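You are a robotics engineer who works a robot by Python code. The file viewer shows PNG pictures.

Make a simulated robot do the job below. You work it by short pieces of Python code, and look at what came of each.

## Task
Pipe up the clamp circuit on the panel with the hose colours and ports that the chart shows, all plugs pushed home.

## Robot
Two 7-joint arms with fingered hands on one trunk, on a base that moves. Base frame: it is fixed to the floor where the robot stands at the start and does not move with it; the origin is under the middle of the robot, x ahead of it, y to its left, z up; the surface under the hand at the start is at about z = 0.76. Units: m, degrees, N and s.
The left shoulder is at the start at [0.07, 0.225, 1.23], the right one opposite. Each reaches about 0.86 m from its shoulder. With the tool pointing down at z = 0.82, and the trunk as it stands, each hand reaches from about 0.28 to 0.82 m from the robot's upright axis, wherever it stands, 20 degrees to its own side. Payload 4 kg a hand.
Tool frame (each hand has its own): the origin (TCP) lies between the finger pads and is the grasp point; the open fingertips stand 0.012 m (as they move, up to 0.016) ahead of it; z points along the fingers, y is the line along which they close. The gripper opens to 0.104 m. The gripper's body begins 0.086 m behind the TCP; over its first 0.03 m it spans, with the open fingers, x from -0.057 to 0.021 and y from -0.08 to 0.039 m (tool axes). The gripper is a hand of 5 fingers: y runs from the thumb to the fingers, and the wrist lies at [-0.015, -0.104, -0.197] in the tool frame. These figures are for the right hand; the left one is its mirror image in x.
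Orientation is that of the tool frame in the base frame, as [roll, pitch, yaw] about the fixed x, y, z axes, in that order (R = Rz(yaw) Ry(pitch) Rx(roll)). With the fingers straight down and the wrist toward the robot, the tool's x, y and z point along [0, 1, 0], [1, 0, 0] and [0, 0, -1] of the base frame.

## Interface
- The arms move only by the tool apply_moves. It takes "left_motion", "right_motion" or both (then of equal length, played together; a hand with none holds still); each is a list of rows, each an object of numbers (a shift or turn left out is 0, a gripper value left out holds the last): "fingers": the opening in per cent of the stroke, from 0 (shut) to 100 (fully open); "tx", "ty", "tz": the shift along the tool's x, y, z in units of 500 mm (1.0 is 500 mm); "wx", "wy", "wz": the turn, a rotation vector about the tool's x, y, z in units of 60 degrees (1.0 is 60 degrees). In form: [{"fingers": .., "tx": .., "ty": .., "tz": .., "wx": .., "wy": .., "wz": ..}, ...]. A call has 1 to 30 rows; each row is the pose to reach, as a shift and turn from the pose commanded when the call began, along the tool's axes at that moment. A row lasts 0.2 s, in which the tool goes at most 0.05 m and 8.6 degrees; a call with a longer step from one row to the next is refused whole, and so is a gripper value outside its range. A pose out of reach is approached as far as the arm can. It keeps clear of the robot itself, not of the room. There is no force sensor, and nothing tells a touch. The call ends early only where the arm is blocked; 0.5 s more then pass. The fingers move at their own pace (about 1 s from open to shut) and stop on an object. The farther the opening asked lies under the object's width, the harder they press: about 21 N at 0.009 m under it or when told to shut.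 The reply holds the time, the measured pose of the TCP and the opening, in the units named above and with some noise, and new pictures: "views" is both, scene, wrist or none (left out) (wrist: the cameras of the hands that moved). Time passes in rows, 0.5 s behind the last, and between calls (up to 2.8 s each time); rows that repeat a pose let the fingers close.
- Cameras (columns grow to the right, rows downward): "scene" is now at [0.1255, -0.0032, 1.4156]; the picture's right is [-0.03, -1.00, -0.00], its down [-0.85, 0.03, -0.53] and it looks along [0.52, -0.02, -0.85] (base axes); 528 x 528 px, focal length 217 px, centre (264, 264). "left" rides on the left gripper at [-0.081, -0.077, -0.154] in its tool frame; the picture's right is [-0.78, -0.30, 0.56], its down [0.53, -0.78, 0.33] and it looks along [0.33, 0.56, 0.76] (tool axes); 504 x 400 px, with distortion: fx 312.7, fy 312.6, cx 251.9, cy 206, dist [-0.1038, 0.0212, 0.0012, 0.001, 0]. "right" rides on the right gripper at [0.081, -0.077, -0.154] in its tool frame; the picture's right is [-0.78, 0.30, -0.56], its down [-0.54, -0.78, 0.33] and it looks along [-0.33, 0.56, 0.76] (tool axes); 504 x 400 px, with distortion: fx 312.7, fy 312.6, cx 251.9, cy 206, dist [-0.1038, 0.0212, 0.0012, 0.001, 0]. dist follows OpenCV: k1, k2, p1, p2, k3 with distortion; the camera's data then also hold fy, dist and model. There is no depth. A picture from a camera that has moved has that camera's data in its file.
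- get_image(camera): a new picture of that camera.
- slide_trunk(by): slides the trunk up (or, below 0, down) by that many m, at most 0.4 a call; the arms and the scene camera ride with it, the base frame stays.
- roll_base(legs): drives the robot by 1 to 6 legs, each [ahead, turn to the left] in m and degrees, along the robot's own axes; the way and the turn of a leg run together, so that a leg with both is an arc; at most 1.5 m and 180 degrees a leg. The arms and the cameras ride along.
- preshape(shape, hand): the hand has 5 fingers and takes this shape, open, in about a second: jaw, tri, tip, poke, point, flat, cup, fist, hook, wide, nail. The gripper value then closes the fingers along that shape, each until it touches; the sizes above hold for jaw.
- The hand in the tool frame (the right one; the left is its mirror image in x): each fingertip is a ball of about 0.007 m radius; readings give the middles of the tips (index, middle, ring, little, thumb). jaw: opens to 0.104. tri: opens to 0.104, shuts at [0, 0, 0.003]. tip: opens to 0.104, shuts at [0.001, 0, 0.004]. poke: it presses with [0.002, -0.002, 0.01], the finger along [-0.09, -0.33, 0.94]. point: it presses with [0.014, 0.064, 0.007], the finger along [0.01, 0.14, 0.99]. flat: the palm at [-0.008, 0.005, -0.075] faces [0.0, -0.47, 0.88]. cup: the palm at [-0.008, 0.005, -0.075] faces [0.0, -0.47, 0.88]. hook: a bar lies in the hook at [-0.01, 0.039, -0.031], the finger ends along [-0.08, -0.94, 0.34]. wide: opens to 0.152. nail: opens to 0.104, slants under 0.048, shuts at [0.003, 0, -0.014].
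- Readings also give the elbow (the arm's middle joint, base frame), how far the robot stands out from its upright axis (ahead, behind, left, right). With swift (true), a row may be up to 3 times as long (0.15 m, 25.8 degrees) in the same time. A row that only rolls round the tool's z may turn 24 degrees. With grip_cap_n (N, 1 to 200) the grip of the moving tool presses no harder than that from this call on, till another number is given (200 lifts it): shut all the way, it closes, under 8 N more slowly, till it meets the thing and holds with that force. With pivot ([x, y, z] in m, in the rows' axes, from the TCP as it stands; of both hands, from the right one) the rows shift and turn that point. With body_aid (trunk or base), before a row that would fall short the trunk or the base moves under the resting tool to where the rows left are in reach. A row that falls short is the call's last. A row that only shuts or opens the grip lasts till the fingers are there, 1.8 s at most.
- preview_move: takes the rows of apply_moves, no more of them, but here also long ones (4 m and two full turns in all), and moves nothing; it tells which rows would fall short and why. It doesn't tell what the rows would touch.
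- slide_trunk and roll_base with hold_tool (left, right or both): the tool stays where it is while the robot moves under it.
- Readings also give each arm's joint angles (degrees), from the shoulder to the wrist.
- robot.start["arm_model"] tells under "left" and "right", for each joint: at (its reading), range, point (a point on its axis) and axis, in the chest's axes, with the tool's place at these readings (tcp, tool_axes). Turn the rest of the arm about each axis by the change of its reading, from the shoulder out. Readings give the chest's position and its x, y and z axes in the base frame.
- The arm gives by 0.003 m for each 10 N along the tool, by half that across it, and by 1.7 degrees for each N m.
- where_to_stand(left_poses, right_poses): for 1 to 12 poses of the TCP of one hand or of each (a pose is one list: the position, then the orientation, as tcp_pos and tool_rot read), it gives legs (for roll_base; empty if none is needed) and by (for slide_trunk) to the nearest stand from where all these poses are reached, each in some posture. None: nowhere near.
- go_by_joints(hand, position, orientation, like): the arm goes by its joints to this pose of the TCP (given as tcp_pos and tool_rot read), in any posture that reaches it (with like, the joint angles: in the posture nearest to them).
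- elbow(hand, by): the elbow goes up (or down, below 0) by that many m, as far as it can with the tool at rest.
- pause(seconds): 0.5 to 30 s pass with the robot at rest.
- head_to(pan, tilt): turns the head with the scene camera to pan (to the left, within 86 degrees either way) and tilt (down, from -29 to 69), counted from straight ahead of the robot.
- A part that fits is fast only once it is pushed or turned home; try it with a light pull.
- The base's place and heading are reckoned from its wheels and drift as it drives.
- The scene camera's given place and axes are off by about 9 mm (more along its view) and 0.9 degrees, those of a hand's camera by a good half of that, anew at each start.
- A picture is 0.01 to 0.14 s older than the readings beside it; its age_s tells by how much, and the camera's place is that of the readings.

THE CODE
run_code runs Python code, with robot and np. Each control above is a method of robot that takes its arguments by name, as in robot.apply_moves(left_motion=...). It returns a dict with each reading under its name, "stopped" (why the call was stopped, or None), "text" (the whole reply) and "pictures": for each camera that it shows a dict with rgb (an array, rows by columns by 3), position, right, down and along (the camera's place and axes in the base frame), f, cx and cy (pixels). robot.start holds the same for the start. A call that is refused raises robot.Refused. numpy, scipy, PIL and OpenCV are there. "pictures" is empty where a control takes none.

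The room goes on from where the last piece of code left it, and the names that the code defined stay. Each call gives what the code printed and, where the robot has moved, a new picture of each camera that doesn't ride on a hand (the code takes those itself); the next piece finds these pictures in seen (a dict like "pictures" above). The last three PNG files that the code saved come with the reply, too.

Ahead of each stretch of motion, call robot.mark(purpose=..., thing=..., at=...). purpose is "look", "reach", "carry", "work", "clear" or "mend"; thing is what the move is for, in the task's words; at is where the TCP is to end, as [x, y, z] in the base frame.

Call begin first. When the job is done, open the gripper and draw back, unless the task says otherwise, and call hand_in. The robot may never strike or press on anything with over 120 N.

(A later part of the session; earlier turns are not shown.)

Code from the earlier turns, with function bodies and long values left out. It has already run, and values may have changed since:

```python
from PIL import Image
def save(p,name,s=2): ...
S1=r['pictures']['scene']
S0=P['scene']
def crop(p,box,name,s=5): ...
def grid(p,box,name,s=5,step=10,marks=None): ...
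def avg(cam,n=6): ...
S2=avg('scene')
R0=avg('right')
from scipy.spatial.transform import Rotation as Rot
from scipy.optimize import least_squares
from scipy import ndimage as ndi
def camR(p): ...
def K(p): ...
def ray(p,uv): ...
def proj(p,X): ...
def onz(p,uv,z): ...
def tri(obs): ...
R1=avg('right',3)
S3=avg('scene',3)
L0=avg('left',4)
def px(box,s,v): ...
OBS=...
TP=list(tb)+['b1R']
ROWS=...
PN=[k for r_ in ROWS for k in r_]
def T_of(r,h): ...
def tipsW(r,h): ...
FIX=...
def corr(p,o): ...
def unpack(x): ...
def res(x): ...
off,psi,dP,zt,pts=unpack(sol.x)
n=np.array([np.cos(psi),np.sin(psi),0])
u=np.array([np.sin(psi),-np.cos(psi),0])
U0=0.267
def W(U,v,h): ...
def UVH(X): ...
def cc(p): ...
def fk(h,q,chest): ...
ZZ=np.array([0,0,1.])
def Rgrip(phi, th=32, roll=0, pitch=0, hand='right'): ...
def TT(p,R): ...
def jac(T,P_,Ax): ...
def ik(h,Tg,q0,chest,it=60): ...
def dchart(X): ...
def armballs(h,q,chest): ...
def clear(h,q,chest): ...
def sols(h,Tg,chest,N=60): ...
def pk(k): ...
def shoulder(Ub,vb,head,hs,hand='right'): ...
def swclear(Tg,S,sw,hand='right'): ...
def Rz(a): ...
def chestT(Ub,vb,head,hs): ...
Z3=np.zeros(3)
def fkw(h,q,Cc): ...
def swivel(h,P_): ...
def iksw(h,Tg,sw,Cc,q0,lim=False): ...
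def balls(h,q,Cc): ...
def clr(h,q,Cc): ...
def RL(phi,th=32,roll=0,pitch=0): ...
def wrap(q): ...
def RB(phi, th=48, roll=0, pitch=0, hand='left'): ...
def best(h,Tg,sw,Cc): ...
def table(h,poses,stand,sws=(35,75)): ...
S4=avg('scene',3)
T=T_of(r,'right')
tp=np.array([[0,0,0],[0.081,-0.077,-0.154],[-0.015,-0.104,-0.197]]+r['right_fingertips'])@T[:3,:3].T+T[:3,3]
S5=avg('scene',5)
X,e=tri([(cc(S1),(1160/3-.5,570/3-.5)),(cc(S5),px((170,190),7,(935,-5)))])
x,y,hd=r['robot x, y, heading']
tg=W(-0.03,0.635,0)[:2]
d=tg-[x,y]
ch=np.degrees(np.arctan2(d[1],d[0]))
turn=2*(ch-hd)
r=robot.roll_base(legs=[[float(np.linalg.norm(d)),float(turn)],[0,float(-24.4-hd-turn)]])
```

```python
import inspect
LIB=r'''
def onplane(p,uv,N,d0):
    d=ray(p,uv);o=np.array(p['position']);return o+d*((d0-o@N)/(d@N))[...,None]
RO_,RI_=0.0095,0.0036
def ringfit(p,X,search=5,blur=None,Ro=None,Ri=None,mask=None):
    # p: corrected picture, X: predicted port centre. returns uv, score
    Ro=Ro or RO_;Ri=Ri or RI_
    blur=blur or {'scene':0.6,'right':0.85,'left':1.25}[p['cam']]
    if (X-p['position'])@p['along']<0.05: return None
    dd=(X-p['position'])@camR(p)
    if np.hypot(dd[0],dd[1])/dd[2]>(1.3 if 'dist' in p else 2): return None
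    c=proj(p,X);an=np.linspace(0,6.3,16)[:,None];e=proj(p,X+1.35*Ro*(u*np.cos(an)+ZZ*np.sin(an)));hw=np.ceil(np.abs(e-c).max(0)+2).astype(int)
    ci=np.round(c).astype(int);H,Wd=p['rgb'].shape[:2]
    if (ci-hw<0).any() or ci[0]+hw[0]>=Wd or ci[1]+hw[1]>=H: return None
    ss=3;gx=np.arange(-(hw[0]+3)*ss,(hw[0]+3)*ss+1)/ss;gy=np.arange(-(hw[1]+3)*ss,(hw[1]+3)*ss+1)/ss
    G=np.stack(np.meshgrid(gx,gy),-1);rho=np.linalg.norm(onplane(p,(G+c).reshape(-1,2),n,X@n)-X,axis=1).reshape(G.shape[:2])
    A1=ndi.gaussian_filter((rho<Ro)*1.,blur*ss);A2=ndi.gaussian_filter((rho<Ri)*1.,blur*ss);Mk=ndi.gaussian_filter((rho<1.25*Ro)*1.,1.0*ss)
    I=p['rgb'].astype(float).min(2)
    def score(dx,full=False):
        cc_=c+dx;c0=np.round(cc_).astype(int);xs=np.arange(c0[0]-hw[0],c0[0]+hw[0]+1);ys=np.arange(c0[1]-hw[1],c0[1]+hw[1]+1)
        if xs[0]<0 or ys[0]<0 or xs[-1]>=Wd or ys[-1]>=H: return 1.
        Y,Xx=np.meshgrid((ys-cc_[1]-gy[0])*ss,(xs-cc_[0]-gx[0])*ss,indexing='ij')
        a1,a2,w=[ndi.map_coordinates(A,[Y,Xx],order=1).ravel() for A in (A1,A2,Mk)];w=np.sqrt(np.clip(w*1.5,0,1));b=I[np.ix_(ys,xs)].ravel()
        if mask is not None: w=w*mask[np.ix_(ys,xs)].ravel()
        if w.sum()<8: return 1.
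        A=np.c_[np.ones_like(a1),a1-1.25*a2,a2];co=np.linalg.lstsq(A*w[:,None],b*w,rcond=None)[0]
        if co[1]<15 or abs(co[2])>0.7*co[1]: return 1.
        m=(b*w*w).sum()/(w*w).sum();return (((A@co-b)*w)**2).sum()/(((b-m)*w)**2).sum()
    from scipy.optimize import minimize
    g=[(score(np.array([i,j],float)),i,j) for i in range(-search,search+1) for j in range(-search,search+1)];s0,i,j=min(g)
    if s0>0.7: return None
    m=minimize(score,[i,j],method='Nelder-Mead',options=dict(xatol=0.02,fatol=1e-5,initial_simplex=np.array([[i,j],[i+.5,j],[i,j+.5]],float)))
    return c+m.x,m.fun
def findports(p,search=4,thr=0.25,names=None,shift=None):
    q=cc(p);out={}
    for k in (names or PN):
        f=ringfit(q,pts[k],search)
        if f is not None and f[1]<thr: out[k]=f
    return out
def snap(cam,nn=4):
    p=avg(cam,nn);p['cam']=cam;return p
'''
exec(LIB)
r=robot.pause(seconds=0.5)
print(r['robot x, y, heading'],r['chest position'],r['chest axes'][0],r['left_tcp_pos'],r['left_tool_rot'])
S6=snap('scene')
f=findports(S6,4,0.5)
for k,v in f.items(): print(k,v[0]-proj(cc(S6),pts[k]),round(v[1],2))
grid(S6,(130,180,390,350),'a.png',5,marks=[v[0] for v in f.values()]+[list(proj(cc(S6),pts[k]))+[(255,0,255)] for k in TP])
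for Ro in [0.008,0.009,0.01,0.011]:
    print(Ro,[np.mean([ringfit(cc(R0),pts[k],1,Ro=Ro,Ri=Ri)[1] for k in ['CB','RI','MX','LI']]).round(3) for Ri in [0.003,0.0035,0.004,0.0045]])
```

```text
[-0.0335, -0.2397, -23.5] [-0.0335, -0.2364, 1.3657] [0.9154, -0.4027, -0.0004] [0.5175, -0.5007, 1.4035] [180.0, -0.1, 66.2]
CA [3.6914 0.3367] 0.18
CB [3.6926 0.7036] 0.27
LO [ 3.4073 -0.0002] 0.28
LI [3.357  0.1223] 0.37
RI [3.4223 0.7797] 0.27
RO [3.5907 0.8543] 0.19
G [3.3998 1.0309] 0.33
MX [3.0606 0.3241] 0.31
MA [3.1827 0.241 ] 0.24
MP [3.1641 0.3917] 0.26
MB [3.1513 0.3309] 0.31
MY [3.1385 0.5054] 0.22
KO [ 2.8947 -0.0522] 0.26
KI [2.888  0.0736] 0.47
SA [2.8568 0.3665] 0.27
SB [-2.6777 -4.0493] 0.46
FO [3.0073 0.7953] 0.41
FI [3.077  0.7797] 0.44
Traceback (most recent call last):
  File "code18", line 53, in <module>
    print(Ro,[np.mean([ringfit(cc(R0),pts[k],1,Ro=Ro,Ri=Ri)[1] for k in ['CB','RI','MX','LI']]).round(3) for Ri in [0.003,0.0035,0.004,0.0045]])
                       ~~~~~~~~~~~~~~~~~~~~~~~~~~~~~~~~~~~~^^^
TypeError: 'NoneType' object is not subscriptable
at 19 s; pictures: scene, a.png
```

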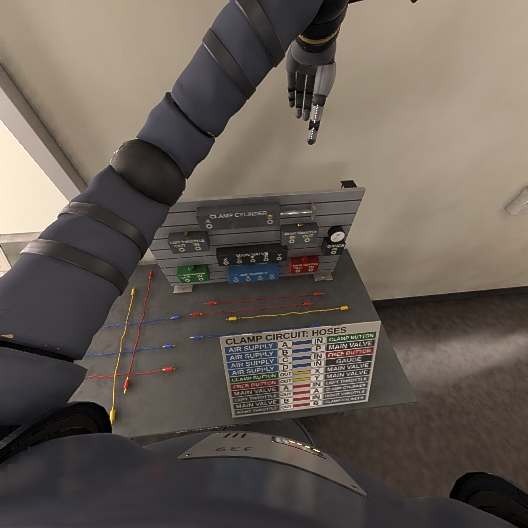

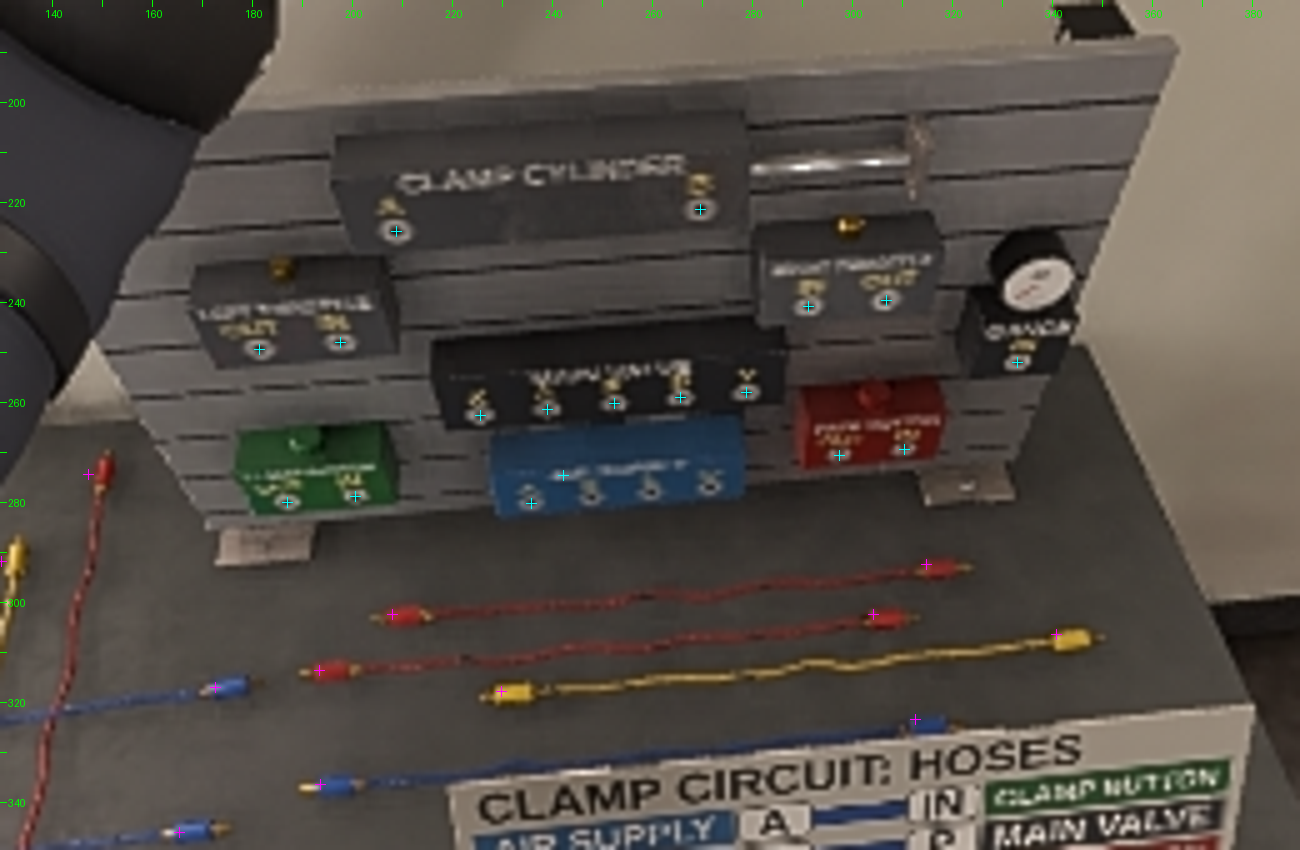

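```python
LIB2=r'''
def frame(s,zt_):
    ps,d,u0=s;N=np.array([np.cos(ps),np.sin(ps),0]);Uv=np.array([np.sin(ps),-np.cos(ps),0])
    return np.stack([Uv,-N,ZZ],1),N*d+Uv*u0+ZZ*zt_
def pack():
    x=list(off['scene'])+list(off['right'])+list(off['left'])+[zt]
    for s in STANDS: x+=list(s)
    for row in ROWS: x+=[LOC[row[0]][2]]+[LOC[k][0] for k in row]
    for k in TP: x+=list(LOC[k][:2])
    for k in FP: x+=list(LOC[k])
    return np.array(x)
RAD={'r':0.0072,'b':0.008,'y':0.0098}
def unpack(x):
    o={'scene':x[0:6],'right':x[6:12],'left':x[12:18]};z=x[18];i=19;S=[];L={}
    for s in STANDS: S.append(x[i:i+3]);i+=3
    for row in ROWS:
        h=x[i];i+=1
        for k in row: L[k]=np.array([x[i],0,h]);i+=1
    for k in TP: L[k]=np.array([x[i],x[i+1],RAD.get(k[0],0)]);i+=2
    for k in FP: L[k]=x[i:i+3];i+=3
    return o,z,S,L
ZTP=[0.76,0.01]
def BA(verbose=True):
    global off,zt,STANDS,LOC,psi,dP,U0,n,u,pts,BAres
    grp={}
    for p,k,uv,s in OBS: grp.setdefault(id(p),[p,[],[],[]]);g=grp[id(p)];g[1].append(k);g[2].append(uv);g[3].append(s)
    def res(x):
        o,z,S,L=unpack(x);out=[];F=[frame(s,z) for s in S]
        for p,ks,uv,s in grp.values():
            M,O=F[p.get('stand',len(S)-1)];X=np.array([L[k] for k in ks])@M.T+O
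            out.append(((proj(corr(p,o[p['cam']]),X)-np.array(uv))/np.array(s)[:,None]).ravel())
        for p,X,uv,s in FIX: out.append((proj(corr(p,o[p['cam']]),X)-uv)/s)
        out.append(np.r_[x[0:3]/0.006,x[3:6]/0.012,x[6:9]/0.003,x[9:12]/0.007,x[12:15]/0.003,x[15:18]/0.007,(z-ZTP[0])/ZTP[1],L['MP'][0]/1e-5])
        return np.concatenate(out)
    sol=least_squares(res,pack(),loss='soft_l1',x_scale=0.01,max_nfev=25)
    off,zt,STANDS,LOC=unpack(sol.x);psi,dP,U0=STANDS[-1];M,O=frame(STANDS[-1],zt);u=M[:,0];n=-M[:,1];pts={k:M@v+O for k,v in LOC.items()}
    sd=np.sqrt(np.diag(np.linalg.pinv(sol.jac.T@sol.jac)));i=0;BAres=[]
    for p,ks,uv,s in grp.values():
        e=sol.fun[i:i+2*len(ks)].reshape(-1,2)*np.array(s)[:,None];i+=2*len(ks);BAres.append((p,ks,e))
    if verbose:
        print('rms px',[ (p['cam'][0],round(float(np.sqrt((e**2).mean())),2)) for p,ks,e in BAres][-14:])
        print('left off',off['left'],'sd',sd[12:18]);j=19+3*(len(STANDS)-1)
        print('zt %.4f(%.4f) psi %.2f(%.2f) dP %.4f(%.4f) U0 %.4f(%.4f)'%(zt,sd[18],np.degrees(psi),np.degrees(sd[j]),dP,sd[j+1],U0,sd[j+2]))
'''
exec(LIB2)
LOC={k:UVH(v) for k,v in pts.items()};FP=[]
for p in [S0,S1,S2,S3,R0,R1,L0]: p['stand']=0
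STANDS=[np.array([psi,dP,U0]),np.array([psi,dP,U0])]
for k,v in f.items():
    if k!='SB': OBS.append((S6,k,v[0],0.3))
for k,v in {'r1L':(402,616),'r1R':(941,568),'r2L':(333,670),'r2R':(886,618),'y1L':(516,692),'y1R':(1071,639),'b1L':(335,786),'b2R':(232,686),'b3R':(194,829),'r4F':(105,469)}.items(): OBS.append((S6,k,px((130,180),5,v),0.4))
BA()
print(off)
for k in PN: print(k,np.round(LOC[k]*1000,1)[[0,2]],end='; ')
for Ro in [0.009,0.01,0.011]:
    print(Ro,[np.mean([(ringfit(cc(S2),frame(STANDS[0],zt)[0]@LOC[k]+frame(STANDS[0],zt)[1],1,Ro=Ro,Ri=Ri) or (0,1))[1] for k in ['CA','CB','LO','LI']]).round(3) for Ri in [0.003,0.0035,0.004,0.0045]])
print(UVH(r['chest position']))
q=r['left_joint angles']
def chestM(r): return TT(np.array(r['chest position']),np.array(r['chest axes']).T)
Cc=chestM(r);T,P_,Ax=fkw('left',q,Cc);print(T[:3,3],r['left_tcp_pos'],UVH(P_[[1,3,5]]),swivel('left',P_))
```

```text
rms px [('s', 0.12), ('r', 0.1), ('s', 0.15), ('s', 0.12), ('l', 0.17), ('s', 0.19)]
left off [ 0.0004 -0.      0.002  -0.0044  0.0065  0.0012] sd [0.0021 0.0022 0.0021 0.0034 0.0033 0.0034]
zt 0.7656(0.0035) psi -9.73(0.19) dP 0.6368(0.0022) U0 0.2733(0.0019)
{'scene': array([ 0.0097,  0.0007, -0.006 , -0.0239, -0.0083,  0.0025]), 'right': array([-0.005 ,  0.0002,  0.0015,  0.0074,  0.0012, -0.0104]), 'left': array([ 0.0004, -0.    ,  0.002 , -0.0044,  0.0065,  0.0012])}
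CA [-119.5  375. ]; CB [ 60.6 375. ]; LO [-225.5  285.1]; LI [-173.6  285.1]; RI [134.3 284.8]; RO [186.3 284.8]; G [295.1 210. ]; MX [-95.7 200.3]; MA [-48.  200.3]; MP [  0.  200.3]; MB [ 48.1 200.3]; MY [ 96.1 200.3]; KO [-255.7  115.6]; KI [-203.8  115.6]; SA [-72.2  86.6]; SB [-24.3  86.6]; SC [23.5 86.6]; SD [71.6 86.6]; FO [173.7 115. ]; FI [225.9 115. ]; 0.009 [np.float64(0.635), np.float64(0.096), np.float64(0.097), np.float64(0.12)]
0.01 [np.float64(0.325), np.float64(0.197), np.float64(0.215), np.float64(0.252)]
0.011 [np.float64(0.432), np.float64(0.392), np.float64(0.417), np.float64(0.457)]
[-0.0347  0.6299  0.6001]
[ 0.5168 -0.5002  1.4047] [0.5175, -0.5007, 1.4035] [[-0.2364  0.5076  0.6   ]
 [-0.1397  0.1935  0.637 ]
 [ 0.0926  0.1407  0.8364]] 55.20370714659584
at 19 s; pictures: none, as the robot has not moved
```

```python
RO_,RI_=0.009,0.0037
CH=dict(U=(-0.098,0.345),top=(0.28,0.252),bot=(0.442,0.0))
LIB3=r'''
from scipy.spatial.transform import Slerp
def balls(h,q,Cc):
    T,P_,Ax=fkw(h,q,Cc);s=np.linspace(0,1,14)[:,None];m=1 if h=='right' else -1
    hb=np.array([[0.087*m,-0.087,-0.167],[-0.015*m,-0.075,-0.158],[-0.015*m,-0.04,-0.115],[-0.018*m,0,-0.085],[-0.03*m,0.015,-0.05]])@T[:3,:3].T+T[:3,3]
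    return np.vstack([P_[5]*(1-s)+P_[3]*s,P_[3]*(1-s)+P_[1]*s,hb]),np.r_[np.interp(s[:,0],[0,0.5,1],[0.036,0.038,0.054]),np.full(14,0.056),0.027,0.038,0.04,0.04,0.028]
def clr(h,q,Cc):
    B,rad=balls(h,q,Cc);p=UVH(B);ins=(np.abs(p[:,0])<0.35+rad)&(p[:,2]<0.44+rad);ins[-2:]=False
    return np.array([(dchart(B)-rad).min(),((p[:,1]-rad)[ins].min() if ins.any() else 1)])
def upd(x):
    global r
    r=x;return x
def cur(h='left'): return T_of(r,h)
def path(Ts,vmax=0.04,wmax=7.5,ease=2,rnd=0.35):
    # smooth path through poses Ts (first = start); returns the poses of the rows
    Ps=[];Qs=[]
    for A,B in zip(Ts[:-1],Ts[1:]):
        d=np.linalg.norm(B[:3,3]-A[:3,3]);rv=Rot.from_matrix(B[:3,:3]@A[:3,:3].T).as_rotvec();L=max(d/vmax,np.degrees(np.linalg.norm(rv))/wmax,1e-3);N=max(2,int(np.ceil(L*20)))
        for s in np.arange(N)/N: Ps.append(A[:3,3]*(1-s)+B[:3,3]*s);Qs.append((Rot.from_rotvec(rv*s)*Rot.from_matrix(A[:3,:3])).as_quat())
    Ps.append(Ts[-1][:3,3]);Qs.append(Rot.from_matrix(Ts[-1][:3,:3]).as_quat());Ps=np.array(Ps);Qs=np.array(Qs)
    for i in range(1,len(Qs)):
        if Qs[i]@Qs[i-1]<0: Qs[i]*=-1
    if len(Ts)>2 and rnd>0:
        sg=20*rnd*2;pad=int(4*sg)+1
        def sm(A):
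            B=np.vstack([np.repeat(A[:1],pad,0),A,np.repeat(A[-1:],pad,0)]);return ndi.gaussian_filter1d(B,sg,axis=0,mode='nearest')
        Ps=sm(Ps);Qs=sm(Qs)
    Rs=Rot.from_quat(Qs);ds=np.maximum(np.linalg.norm(np.diff(Ps,axis=0),axis=1)/vmax,np.degrees((Rs[1:]*Rs[:-1].inv()).magnitude())/wmax)+1e-9;S=np.r_[0,np.cumsum(ds)]
    N=max(1,int(np.ceil(S[-1]+ease*0.999))) if S[-1]>0.3 else 1;w=np.minimum(1,np.minimum(np.arange(N)+1,N-np.arange(N))/(ease+1.));
    while w.sum()<S[-1]: N+=1;w=np.minimum(1,np.minimum(np.arange(N)+1,N-np.arange(N))/(ease+1.))
    s=np.cumsum(w)/w.sum()*S[-1];out=[]
    for x in s: out.append(TT(np.array([np.interp(x,S,Ps[:,i]) for i in range(3)]),Rot.from_quat([np.interp(x,S,Qs[:,i]) for i in range(4)]).as_matrix()))
    out[-1]=Ts[-1].copy();return out
def rows_of(T0,Ts,fing=None):
    out=[]
    for i,T in enumerate(Ts):
        D=np.linalg.inv(T0)@T;t=D[:3,3]/0.5;w=np.degrees(Rot.from_matrix(D[:3,:3]).as_rotvec())/60
        row=dict(tx=float(t[0]),ty=float(t[1]),tz=float(t[2]),wx=float(w[0]),wy=float(w[1]),wz=float(w[2]))
        if fing is not None:
            fv=fing[i] if hasattr(fing,'__len__') else fing
            if fv is not None: row['fingers']=float(np.clip(fv,0,100))
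        out.append(row)
    return out
def simq(h,Ts,q0=None,Cc=None):
    Cc=chestM(r) if Cc is None else Cc;q=np.array(r[h+'_joint angles'] if q0 is None else q0,float);out=[];Ci=np.linalg.inv(Cc)
    for T in Ts:
        q,ok=ik(h,Ci@T,q,Z3,25);out.append((q.copy(),ok,clr(h,q,Cc),swivel(h,fkw(h,q,Cc)[1])))
    return out
def show_sim(s,step=4):
    for i in sorted(set(list(range(0,len(s),step))+[len(s)-1,int(np.argmin([x[2][0] for x in s]))])): print('  ',i,np.round(s[i][0]).astype(int),s[i][1],np.round(s[i][2]*100,1),'sw %.0f'%s[i][3])
def status(h='left'):
    Cc=chestM(r);q=r[h+'_joint angles'];T=cur(h)
    print('t %.1f'%r['time'],h,'UVH',np.round(UVH(T[:3,3])*1000,1),'q',np.round(q).astype(int),'sw %.0f'%swivel(h,fkw(h,q,Cc)[1]),'clr',np.round(clr(h,q,Cc)*100,1),'grip',r[h+'_grip_width'],'hs %.3f'%(Cc[2,3]-zt),r['stopped'] or '')
def go(Ts,fing=None,h='left',cap=None,quiet=False,hold=0,**kw):
    T0=cur(h);rows=path([T0]+list(Ts),**kw);rows+=[rows[-1]]*hold;ex={} if cap is None else dict(grip_cap_n=cap)
    if fing is not None and not hasattr(fing,'__len__'): fing=[fing]*len(rows)
    elif fing is not None: fing=list(np.interp(np.linspace(0,1,len(rows)),np.linspace(0,1,len(fing)),fing))
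    for i in range(0,len(rows),30):
        upd(getattr(robot,'apply_moves')(**{h+'_motion':rows_of(T0,rows[i:i+30],None if fing is None else fing[i:i+30])},**ex));T0=rows[min(i+29,len(rows)-1)]
        if r['stopped']: break
    D=np.linalg.inv(Ts[-1])@cur(h);e=cur(h)[:3,3]-Ts[-1][:3,3]
    if not quiet: status(h);print('   err UVH mm',np.round(np.array([e@u,-e@n,e[2]])*1000,1),'deg %.2f'%np.degrees(Rot.from_matrix(D[:3,:3]).magnitude()))
    return not r['stopped']
def PB(U,v,h,phi=0,th=48,roll=0,pitch=0): return TT(W(U,v,h),RB(phi,th,roll,pitch))
def mark(pu,th,T): robot.mark(purpose=pu,thing=th,at=[float(x) for x in T[:3,3]])
def pct(w): return w/0.104*100
'''
exec(LIB3)
T1=PB(-0.03,0.2,0.44,85,10);T2=PB(-0.235,0.183,0.12,90,15);T3=PB(-0.235,0.183,0.012,90,15);T4=PB(-0.36,0.15,0.012,90,48)
ps=path([cur(),T1,T2,T3,T4]);show_sim(simq('left',ps))
print(robot.preview_move(left_motion=rows_of(cur(),[T1,T2,T3,T4]))['text'])
```

```text
0 [  92    1  -48   74   41 -112   50] True [ 31.9 100. ] sw 55
   4 [  92   20  -68  107   59 -113   77] True [ 33.5 100. ] sw 77
   8 [  90   31  -85  133   60 -113   99] True [ 22.2 100. ] sw 88
   12 [  78   46 -103  137   35 -102   99] True [11.9 19.3] sw 91
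   16 [  65   55 -116  125   13  -84  102] True [ 2.6 18.5] sw 103
   17 [  62   55 -118  120    9  -80  104] True [-0.8 18.4] sw 107
   20 [  51   45 -120   98    3  -72  110] True [ 4.2 17.9] sw 115
   24 [  51   40 -125   83   10  -82   97] True [10.4 15.2] sw 125
   25 [  51   39 -125   81   11  -83   96] True [10.9 15. ] sw 126
every row is in reach
left fingertips at the last pose, as now bent (base frame): [[0.55, -0.01, 0.771], [0.553, 0.002, 0.783], [0.556, 0.01, 0.798], [0.552, 0.007, 0.822], [0.436, 0.013, 0.776]]
at 19 s; pictures: scene
```

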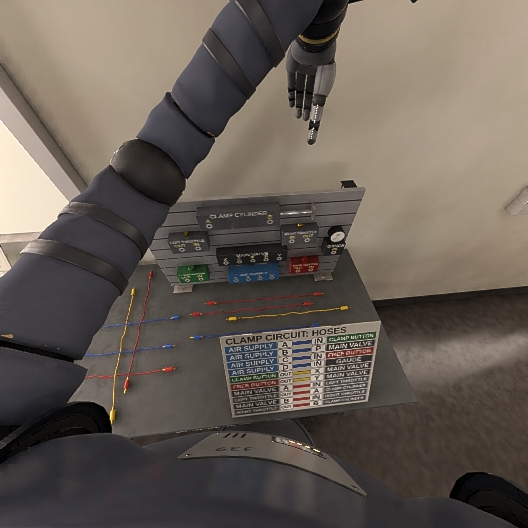

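```python
T1=PB(-0.03,0.17,0.44,80,15)
mark('reach','blue hose',PB(-0.235,0.183,0.012,90,15))
upd(robot.preshape(shape='tip',hand='left'))
show_sim(simq('left',path([cur(),T1])),10)
go([T1],fing=pct(0.04))
print(r['left_fingertips'])
L1=snap('left');f=findports(L1,6,0.4)
for k,v in f.items(): print(k,v[0]-proj(cc(L1),pts[k]),round(v[1],2))
grid(L1,(0,0,504,400),'a.png',2,step=20,marks=[v[0] for v in f.values()])
```

```text
0 [  93    1  -48   74   41 -112   49] True [ 32. 100.] sw 55
   9 [  90   30  -83  127   58 -113   87] True [ 24.7 100. ] sw 87
t 22.1 left UVH [-29.9 169.7 440.3] q [ 106   30  -98  127   66 -101   94] sw 102 clr [ 24.7 100. ] grip 0.0412 hs 0.601 
   err UVH mm [ 0.1 -0.3  0.3] deg 0.36
[[-0.0003, 0.0275, 0.0037], [0.0095, -0.0043, -0.0472], [0.0252, -0.0071, -0.0548], [0.0351, -0.0086, -0.0615], [0.0002, -0.0274, 0.003]]
CB [-0.1219  1.0599] 0.03
LI [-0.3869  1.2003] 0.13
RI [0.7202 0.5231] 0.03
MX [0.0556 1.0578] 0.04
MA [0.3607 0.9   ] 0.04
MP [0.5838 0.7664] 0.04
MB [0.6845 0.8519] 0.05
MY [0.8991 0.7118] 0.04
KO [-0.1401  0.7905] 0.09
KI [0.139  0.7035] 0.08
SA [0.7804 0.8349] 0.19
SB [0.9939 0.7708] 0.22
SC [1.2044 0.6653] 0.18
SD [1.3197 0.5984] 0.23
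FO [1.4504 0.1647] 0.04
FI [1.5918 0.154 ] 0.07
at 22 s; pictures: scene, a.png
```

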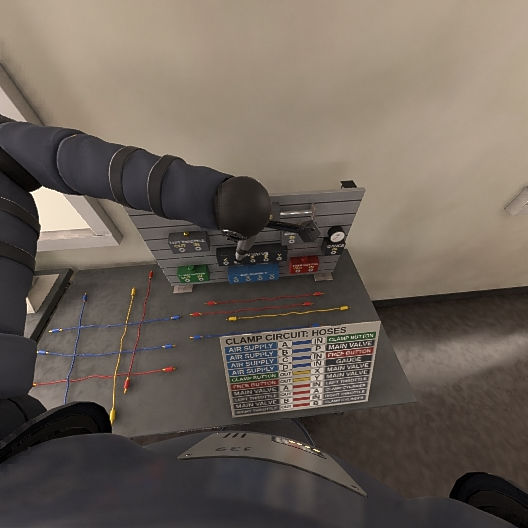

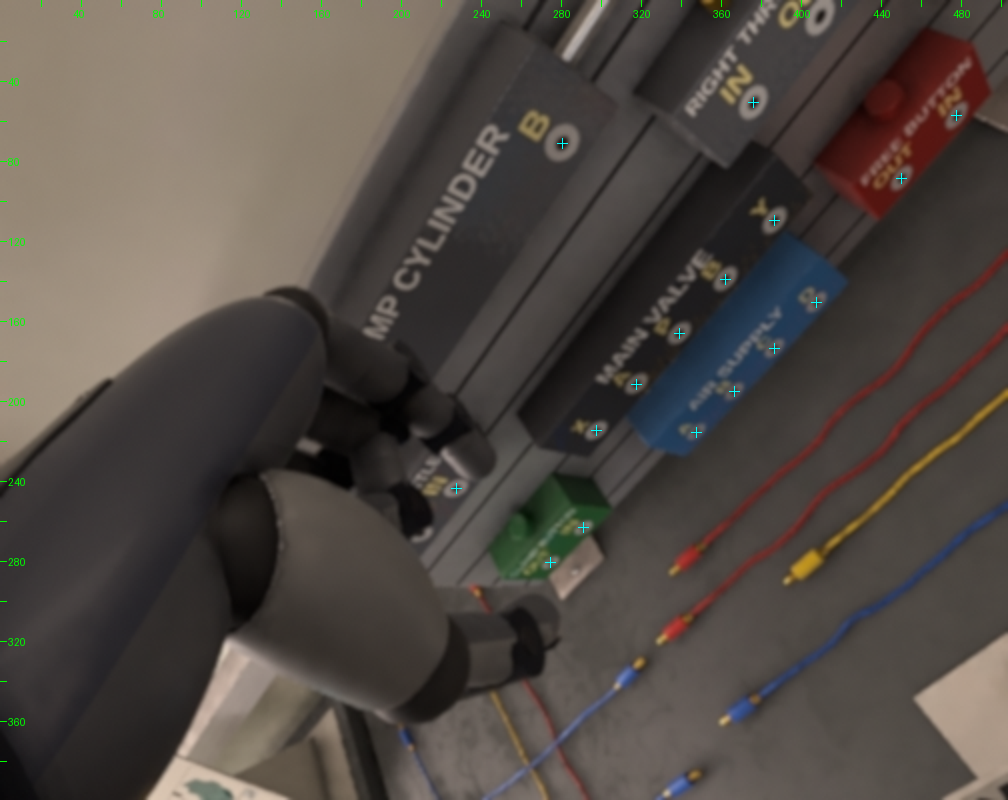

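```python
def addports(p,f,skip=(),s=0.25):
    for k,v in f.items():
        if k not in skip: OBS.append((p,k,v[0],s*(1+4*v[1])))
addports(L1,f,['LI'])
for k,v in {'r1L':(686,559),'r2L':(674,629),'y1L':(805,565),'b1L':(740,711),'b2R':(628,674),'b3R':(679,785)}.items(): OBS.append((L1,k,px((0,0),2,v),0.5))
BA()
Ta=PB(-0.245,0.15,0.22,90,15);T2=PB(-0.238,0.183,0.06,90,15)
s=simq('left',path([cur(),Ta,T2]));show_sim(s,5)
if min(x[2][0] for x in s)>0.03:
    go([Ta,T2])
    L2=snap('left');f=findports(L2,3,0.3);print({k:np.round(v[0]-proj(cc(L2),pts[k]),1) for k,v in f.items()})
    grid(L2,(150,100,504,400),'a.png',3,step=20,marks=[v[0] for v in f.values()]+[list(proj(cc(L2),pts[k]))+[(255,0,255)] for k in TP])
```

```text
rms px [('s', 0.14), ('r', 0.1), ('s', 0.15), ('s', 0.12), ('l', 0.25), ('s', 0.16), ('l', 0.29)]
left off [ 0.0017 -0.0029  0.0047 -0.0063  0.0047  0.0014] sd [0.001  0.0014 0.0012 0.0023 0.002  0.0016]
zt 0.7620(0.0018) psi -9.85(0.12) dP 0.6393(0.0014) U0 0.2721(0.0013)
   0 [ 105   31 -100  128   65 -100   94] True [ 24.2 100. ] sw 102
   5 [  93   52 -118  134   37  -89   96] True [15.3 15.9] sw 104
   10 [  73   55 -129  118   12  -75  108] True [ 1.1 16.7] sw 116
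   11 [  67   51 -129  113    9  -73  112] True [ 0.  17.5] sw 118
   13 [  62   47 -129  106    6  -72  116] True [ 1.2 18.3] sw 120
at 22 s; pictures: none, as the robot has not moved
```

```python
print(LOC['b1L'])
Ta=PB(-0.27,0.135,0.2,90,5);T2=PB(-0.245,0.175,0.05,90,5)
s=simq('left',path([cur(),Ta,T2,PB(-0.232,0.183,0.012,90,5),PB(-0.35,0.15,0.012,90,48)]));show_sim(s,5)
if min(x[2][0] for x in s)>0.02:
    go([Ta,T2])
    L2=snap('left');f=findports(L2,3,0.3);print({k:np.round(v[0]-proj(cc(L2),pts[k]),1) for k,v in f.items()})
    grid(L2,(150,100,504,400),'a.png',3,step=20,marks=[v[0] for v in f.values()]+[list(proj(cc(L2),pts[k]))+[(255,0,255)] for k in TP])
```

```text
[-0.2313  0.1854  0.008 ]
   0 [ 105   31 -100  128   64 -100   94] True [ 24.2 100. ] sw 102
   5 [  92   58 -116  135   36  -83   94] True [16.3 15.1] sw 102
   10 [  73   66 -125  118    9  -59  106] True [ 6.8 14.9] sw 118
   12 [  62   57 -126  108    0  -59  117] True [ 3.1 16.8] sw 123
   15 [  56   45 -127   95    4  -67  115] True [ 5.8 17.2] sw 125
   20 [  54   35 -132   80   15  -82   99] True [10.1 15. ] sw 131
t 25.5 left UVH [-243.9  173.3   49.2] q [  56   54 -122  104   -2  -59  118] sw 121 clr [ 3.4 17.3] grip 0.0412 hs 0.604 
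   err UVH mm [ 1.1 -1.7 -0.8] deg 0.56
{'KO': array([-1. , -1.2])}
at 25 s; pictures: scene, a.png
```

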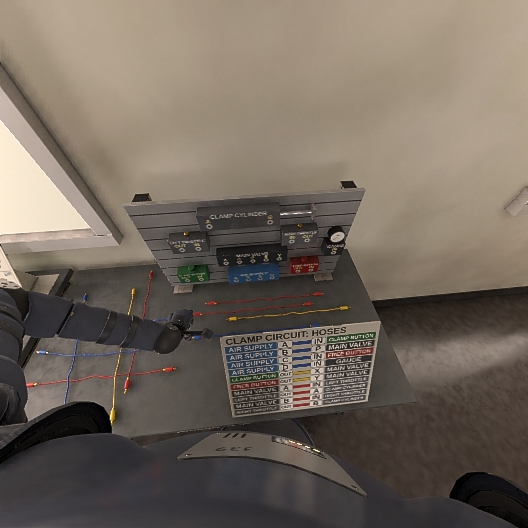

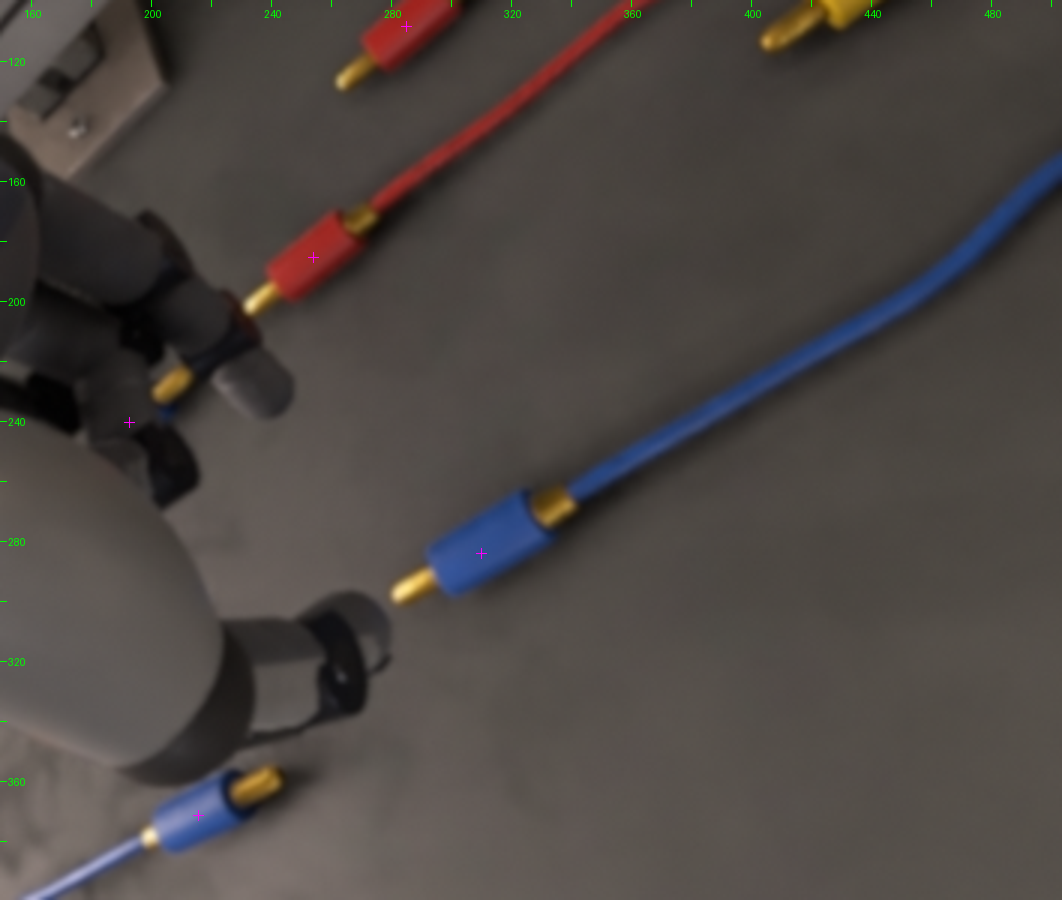

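```python
LIB4=r'''
DIM={'b':dict(R=0.008,Lb=0.032,Ls=0.018,rs=0.0032),'r':dict(R=0.0072,Lb=0.032,Ls=0.018,rs=0.0032),'y':dict(R=0.0098,Lb=0.032,Ls=0.018,rs=0.0032)}
def feat(p,c):
    I=p['rgb'].astype(float);Rr,G,B=I[...,0],I[...,1],I[...,2]
    return {'b':B-Rr,'r':Rr-G,'y':(Rr+G)/2-B,'g':(Rr+G)/2-B,'gr':G-B}[c]
def basis(q,c,a):
    v=q['position']-c;e1=v-a*(v@a);D=np.linalg.norm(e1);e1/=D;return e1,np.cross(a,e1),D
def outline(q,c,a,d,stem=True):
    # c: centre of the body, a: axis toward the tip. returns 3D points, outward 3D points, kind
    e1,e2,D=basis(q,c,a);P3=[];O3=[];kind=[];al=np.arccos(d['R']/D);h=d['Lb']/2;ax=(q['position']-c)@a
    for sg in (1,-1):
        e=e1*np.cos(al)+sg*e2*np.sin(al)
        for s in np.linspace(-h+0.003,h-0.003,12): P3.append(c+a*s+e*d['R']);O3.append((e,a));kind.append(0)
    for sg in (1,-1):
        far=sg*ax>h
        for t in np.linspace(-1.25,1.25,13):
            e=(-e1 if far else e1)*np.cos(t)+e2*np.sin(t)
            if far and abs(np.sin(t))*d['R']<0.0058: continue
            P3.append(c+a*sg*h+e*d['R']);O3.append((a*sg*(0.3 if far else 1)+(e if far else 0*e),np.cross(a,e)));kind.append(1 if sg>0 else 2)
    if stem:
        for sg in (1,-1):
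            for s in np.linspace(0.002,d['Ls']-0.005,6):
                if ax<h and s<(h-ax)/D*(np.sqrt(d['R']**2-d['rs']**2))+0.002: continue
                P3.append(c+a*(h+s)+sg*e2*d['rs']);O3.append((sg*e2,a));kind.append(3)
        P3.append(c+a*(h+d['Ls']));O3.append((a,e2));kind.append(4)
    return np.array(P3),np.array(O3),np.array(kind)
def edges(q,F,G,c,a,d,rng_,stem,mask,thr):
    P3,O3,kind=outline(q,c,a,d,stem);uv=proj(q,P3);o=proj(q,P3+1e-4*O3[:,0])-uv;t=proj(q,P3+1e-4*O3[:,1])-uv
    nn=np.c_[t[:,1],-t[:,0]];nn/=np.linalg.norm(nn,axis=1,keepdims=True);nn*=np.sign((nn*o).sum(1))[:,None]
    s=np.arange(-rng_-1,rng_+1.01,0.25);Q=uv[:,None]+nn[:,None]*s[None,:,None];E=[];ok=[]
    for i in range(len(uv)):
        pr=ndi.map_coordinates(G if kind[i]>=3 else F,[Q[i,:,1],Q[i,:,0]],order=1,mode='nearest');g=-ndi.gaussian_filter1d(pr,3,order=1,mode='nearest')*4
        j=4+int(np.argmax(g[4:-4]));good=g[j]>thr and 4<j<len(s)-5 and 2<uv[i,0]<F.shape[1]-3 and 2<uv[i,1]<F.shape[0]-3
        dd=0.5*(g[j-1]-g[j+1])/min(g[j-1]-2*g[j]+g[j+1],-1e-9);e=uv[i]+nn[i]*(s[j]+0.25*np.clip(dd,-1,1))
        if good and mask is not None and not mask[int(round(np.clip(e[1],0,F.shape[0]-1))),int(round(np.clip(e[0],0,F.shape[1]-1)))]: good=False
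        E.append(e);ok.append(good)
    return P3,np.array(E),nn,np.array(ok),kind
def fitgen(views,col,model,x0,prior=None,ranges=(6,4,2.5,2.5),stem=True,thr=3.0):
    # views: list of (corrected picture, mask, T) ; model(x)-> c,a,d in frame T (None = world)
    x=np.array(x0,float);FG=[(feat(q,col),feat(q,'gr' if col=='r' else 'g')) for q,m,T in views]
    def wv(x,T):
        c,a,d=model(x)
        return (c,a,d) if T is None else (T[:3,:3]@c+T[:3,3],T[:3,:3]@a,d)
    for rg in ranges:
        data=[]
        for (q,m,T),(F,G) in zip(views,FG):
            c,a,d=wv(x,T);P3,E,nn,ok,kind=edges(q,F,G,c,a,d,rg,stem,m,thr)
            e1,e2,D=basis(q,c,a);s=(P3-c)@a;rad=P3-c-s[:,None]*a;rn=np.linalg.norm(rad,axis=1);ru=np.c_[rad@e1,rad@e2]/np.maximum(rn,1e-9)[:,None]
            data.append((q,T,E[ok],nn[ok],kind[ok],s[ok],ru[ok],d))
        def res(x):
            out=[]
            for q,T,E,nn,kind,s,ru,d0 in data:
                if len(E)<2: continue
                c,a,d=wv(x,T);e1,e2,D=basis(q,c,a);ss=np.where(kind==1,d['Lb']/2,np.where(kind==2,-d['Lb']/2,np.where(kind==4,d['Lb']/2+d['Ls'],s)));rr=np.where(kind<3,d['R'],np.where(kind==3,d['rs'],0))
                out.append(((proj(q,c+ss[:,None]*a+rr[:,None]*(ru[:,:1]*e1+ru[:,1:]*e2))-E)*nn).sum(1)/0.4)
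            if prior is not None: out.append(np.atleast_1d(prior(x)))
            return np.concatenate(out)
        sol=least_squares(res,x,loss='soft_l1',x_scale='jac');x=sol.x
    N=sum(len(d[2]) for d in data);sd=np.sqrt(np.diag(np.linalg.pinv(sol.jac.T@sol.jac)))
    return x,sd,0.4*np.sqrt(np.mean(sol.fun[:N]**2)),data
def adir(phi,pitch=0): 
    return (n*np.cos(np.radians(phi))-u*np.sin(np.radians(phi)))*np.cos(np.radians(pitch))+ZZ*np.sin(np.radians(pitch))
def drawplug(q,c,a,d,name,data=None,half=55,s=5,extra=None):
    from PIL import ImageDraw
    uc=proj(q,c);box=(int(uc[0])-half,int(uc[1])-half,int(uc[0])+half,int(uc[1])+half)
    im=Image.fromarray(np.clip(255*(q['rgb']/255.)**0.75,0,255).astype(np.uint8)).crop(box);im=im.resize((im.width*s,im.height*s),Image.BICUBIC);D=ImageDraw.Draw(im)
    f=lambda uv:[((x+.5-box[0])*s,(y+.5-box[1])*s) for x,y in np.array(uv).reshape(-1,2)]
    e1,e2,_=basis(q,c,a);an=np.linspace(0,2*np.pi,40)[:,None];ci=e1*np.cos(an)+e2*np.sin(an);h=d['Lb']/2
    for sx,rr in [(h,d['R']),(-h,d['R']),(h+d['Ls'],0.002)]:
        for x,y in f(proj(q,c+a*sx+rr*ci)): D.point((x,y),fill=(255,255,255))
    if data is not None:
        for x,y in f(data[2]): D.ellipse([x-1,y-1,x+1,y+1],fill=(0,255,0))
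    if extra is not None:
        for x,y in f(proj(q,extra)): D.point((x,y),fill=(255,0,255));D.point((x+1,y),fill=(255,0,255))
    if name: im.save(name)
    return im
def side(ims,name):
    im=Image.new('RGB',(sum(i.width for i in ims),max(i.height for i in ims)));x=0
    for i in ims: im.paste(i,(x,0));x+=i.width
    im.save(name)
'''
exec(LIB4)
ims=[]
for k,ph in [('b1L',90),('r2L',90),('r1L',90),('b3R',-90)]:
    col=k[0]
    def model(x): return W(x[0],x[1],x[3]),adir(x[2]),dict(R=x[3],Lb=x[4],Ls=x[5],rs=x[6])
    x,sd,rms,data=fitgen([(cc(L2),None,None)],col,model,[LOC[k][0],LOC[k][1],ph,RAD[col],0.032,0.018,0.0032],prior=lambda x:[(x[5]-0.018)/0.004,(x[6]-0.0032)/0.001])
    print(k,np.round(x*[1000,1000,1,1000,1000,1000,1000],2),np.round(sd*[1000,1000,1,1000,1000,1000,1000],2),round(rms,2))
    ims.append(drawplug(cc(L2),*model(x),None,data[0],half=40,s=4))
side(ims,'a.png')
```

```text
b1L [-202.78  182.61   94.25    6.42  -29.95   18.      3.2 ] [0.57 0.97 3.13 0.14 1.12 4.   1.  ] 0.61
r2L [-242.04   90.     88.69    6.42   23.41   14.92    2.43] [0.19 0.1  0.48 0.07 0.39 0.41 0.13] 0.16
r1L [-185.83   46.41   88.4     6.43   25.23   14.49    2.38] [0.14 0.12 0.53 0.07 0.29 0.38 0.12] 0.18
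b3R [-329.68  206.89  -89.96    6.35   24.67   13.97    2.68] [0.34 0.05 0.26 0.06 0.71 0.76 0.08] 0.11
at 25 s; pictures: a.png
```

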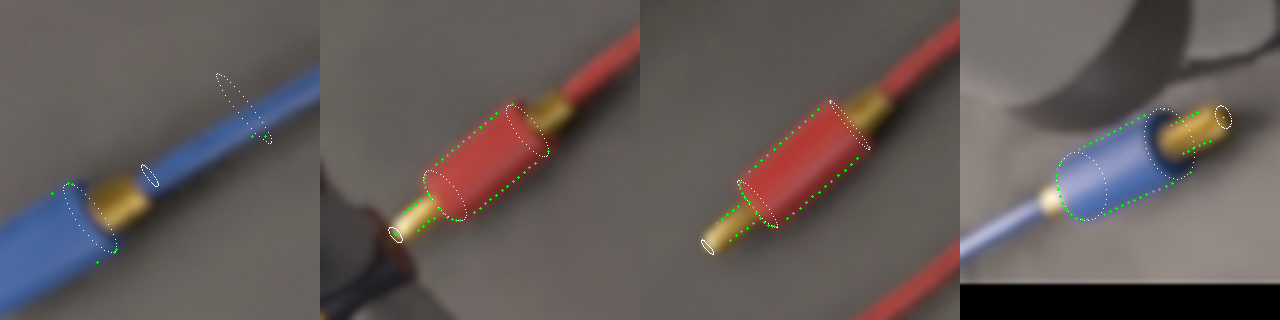

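```python
RAD.update(r=0.0065,b=0.0065,y=0.0085)
ims=[]
for k,ph in [('b1L',90),('r2L',90),('r1L',90),('b3R',-90),('y1L',90)]:
    col=k[0]
    def model(x): return W(x[0],x[1],x[7]),adir(x[2]),dict(R=x[3],Lb=x[4],Ls=x[5],rs=x[6])
    x,sd,rms,data=fitgen([(cc(L2),None,None),(cc(L1),None,None)],col,model,[LOC[k][0],LOC[k][1],ph,RAD[col],0.0255,0.0145,0.0027,RAD[col]],prior=lambda x:[(x[5]-0.0145)/0.004,(x[6]-0.0027)/0.001,(x[7]-x[3])/0.004],ranges=(3,2.5,2,2),thr=2)
    print(k,np.round(x*[1000,1000,1,1000,1000,1000,1000,1000],2),np.round(sd*[1000,1000,1,1000,1000,1000,1000,1000],2),round(rms,2))
    if k[:2]!='b3': ims.append(drawplug(cc(L2),*model(x),None,data[0],half=40,s=4))
    if k!='y1L':
        OBS.append((L2,k,proj(cc(L2),model(x)[0]),0.3))
side(ims,'a.png')
addports(L2,f)
BA()
print({k:np.round(LOC[k]*1000,1) for k in ['b1L','r2L','r1L','y1L']})
```

```text
b1L [-227.63  185.55   88.99    6.2    22.67   14.67    2.29   11.55] [0.36 0.24 0.32 0.05 0.32 0.34 0.11 0.76] 0.36
r2L [-241.55   90.92   88.78    6.37   22.95   14.86    2.53    7.5 ] [0.25 0.25 0.48 0.06 0.4  0.39 0.14 0.33] 0.27
r1L [-185.76   46.77   88.44    6.38   24.99   14.54    2.49    6.74] [0.15 0.25 0.5  0.07 0.29 0.36 0.12 0.26] 0.33
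b3R [-324.44  208.09  -89.92    6.19   23.47   13.86    2.66   11.99] [0.87 0.18 0.26 0.06 0.61 0.68 0.08 0.88] 0.26
y1L [-97.1  124.62  90.13   6.3   24.27  14.92   2.53   7.94] [0.13 0.21 0.29 0.05 0.36 0.39 0.08 0.35] 0.34
rms px [('s', 0.14), ('r', 0.13), ('s', 0.15), ('s', 0.12), ('l', 0.34), ('s', 0.17), ('l', 0.37), ('l', 0.12)]
left off [ 0.0009 -0.0021  0.0048 -0.0051  0.0062  0.0019] sd [0.0007 0.0008 0.001  0.0013 0.0015 0.0015]
zt 0.7624(0.0012) psi -9.85(0.12) dP 0.6386(0.0010) U0 0.2719(0.0013)
{'b1L': array([-230.3,  183.6,    6.5]), 'r2L': array([-242.2,   90. ,    6.5]), 'r1L': array([-186.3,   46.3,    6.5]), 'y1L': array([-96.9, 124.6,   8.5])}
at 25 s; pictures: a.png
```

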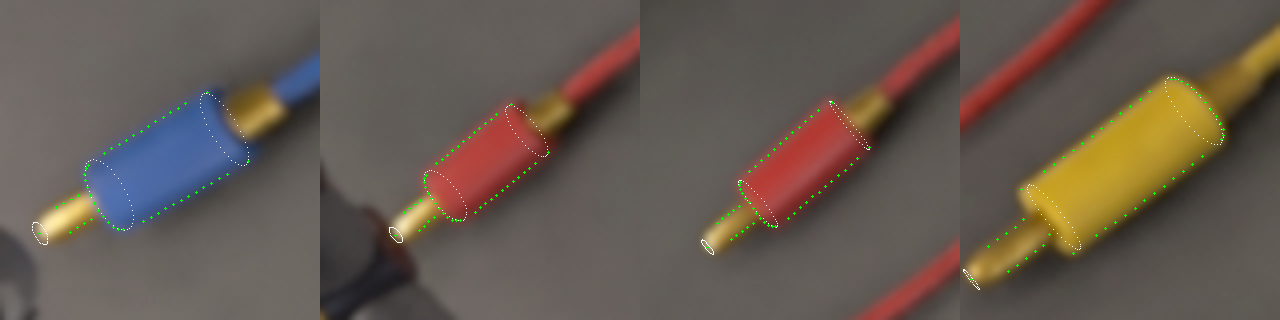

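```python
RAD.update(r=0.0065,b=0.0065,y=0.0065)
for c_ in DIM: DIM[c_]=dict(R=0.0064,Lb=0.0245,Ls=0.0148,rs=0.0026)
def camT(p): return TT(p['position'],camR(p))
print(np.linalg.inv(cur())@camT(L2)); print(np.linalg.inv(T_of(robot.start,'left'))@camT(L0))
go([PB(-0.231,0.1836,0.022,89,5),PB(-0.231,0.1836,0.0095,89,5)],fing=pct(0.032),vmax=0.015)
print(r['left_fingertips'],np.round(UVH(tipsW(r,'left'))*1000,1))
L3=snap('left');print(np.linalg.inv(cur())@camT(L3))
def model(x): return W(x[0],x[1],0.0065),adir(x[2]),DIM['b']
x,sd,rms,data=fitgen([(cc(L3),None,None)],'b',model,[LOC['b1L'][0],LOC['b1L'][1],89],ranges=(4,3,2,2));print(x,sd,rms)
drawplug(cc(L3),*model(x),'a.png',data[0],half=80,s=4,extra=tipsW(r,'left'));
```

```text
[[-0.7766  0.5339  0.3344 -0.0798]
 [-0.2964 -0.778   0.5539 -0.0754]
 [ 0.556   0.3311  0.7624 -0.1545]
 [ 0.      0.      0.      1.    ]]
[[-0.775   0.5344  0.3373 -0.0822]
 [-0.2948 -0.7779  0.555  -0.0744]
 [ 0.5589  0.3307  0.7604 -0.1542]
 [ 0.      0.      0.      1.    ]]
t 26.8 left UVH [-230.6  183.7    9.6] q [  50   49 -120   97   -5  -58  121] sw 120 clr [ 3.6 18.2] grip 0.0333 hs 0.604 
   err UVH mm [0.4 0.1 0.1] deg 0.65
[[-0.0005, 0.0221, 0.0039], [0.0095, -0.0043, -0.0472], [0.0254, -0.0069, -0.0557], [0.0351, -0.0086, -0.0615], [0.0006, -0.0242, 0.0025]] [[-230.3  161.6    5.6]
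 [-236.3  187.9   57.4]
 [-251.4  190.3   67.2]
 [-260.6  191.9   73.8]
 [-231.6  207.9    7.2]]
[[-0.7753  0.535   0.3356 -0.08  ]
 [-0.2955 -0.7769  0.5559 -0.0759]
 [ 0.5582  0.3318  0.7605 -0.156 ]
 [ 0.      0.      0.      1.    ]]
[-0.2307  0.183  89.2345] [0.0001 0.0001 0.3131] 0.24073543402494169
at 27 s; pictures: scene, a.png
```

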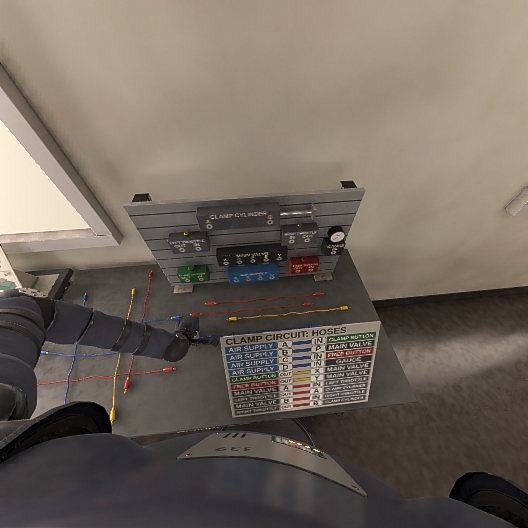

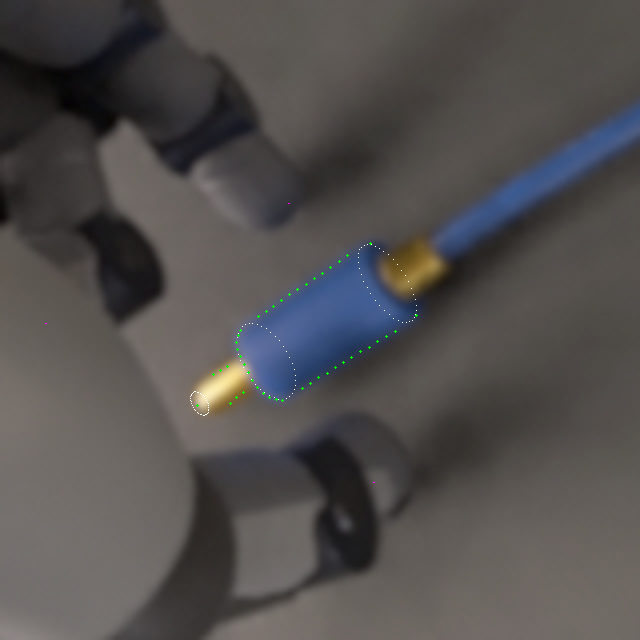

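```python
pre=robot.get_image(camera='left')['pictures']['left'];print(pre['position']-L3['position'])
T0=cur();T=T0.copy();T[2,3]-=0.0025
upd(robot.apply_moves(left_motion=rows_of(T0,[T]),views='wrist'))
status();print((cur()[:3,3]-T0[:3,3])*1000,r['left_fingertips'])
pw=r['pictures']['left'];print(np.linalg.inv(cur())@camT(pw));print((pw['position']-pre['position'])*1000)
L4=snap('left');print((L4['position']-pw['position'])*1000)
T_,P_,_=fkw('left',r['left_joint angles'],chestM(r));print((T_[:3,3]-cur()[:3,3])*1000)
x,sd,rms,data=fitgen([(cc(L4),None,None)],'b',model,x,ranges=(4,3,2,2));print(x,sd,rms)
drawplug(cc(L4),*model(x),'a.png',data[0],half=80,s=4,extra=tipsW(r,'left'));
```

```text
[0. 0. 0.]
t 27.4 left UVH [-230.6  183.3    9.4] q [  51   49 -121   97   -5  -58  122] sw 121 clr [ 3.6 18.2] grip 0.033 hs 0.601 
[ 0.4 -0.1 -0.2] [[-0.0002, 0.022, 0.0038], [0.0095, -0.0043, -0.0472], [0.0254, -0.0069, -0.0557], [0.0351, -0.0086, -0.0615], [0.0006, -0.0242, 0.0025]]
[[-0.7758  0.5343  0.3357 -0.0801]
 [-0.2937 -0.7766  0.5573 -0.0753]
 [ 0.5585  0.3337  0.7594 -0.1562]
 [ 0.      0.      0.      1.    ]]
[ 0.5 -0.1 -0.2]
[0. 0. 0.]
[ 1.3505  0.2653 -0.5367]
[-0.2307  0.1822 89.2283] [0.0001 0.0001 0.3143] 0.28559575648899965
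at 27 s; pictures: scene, a.png
```

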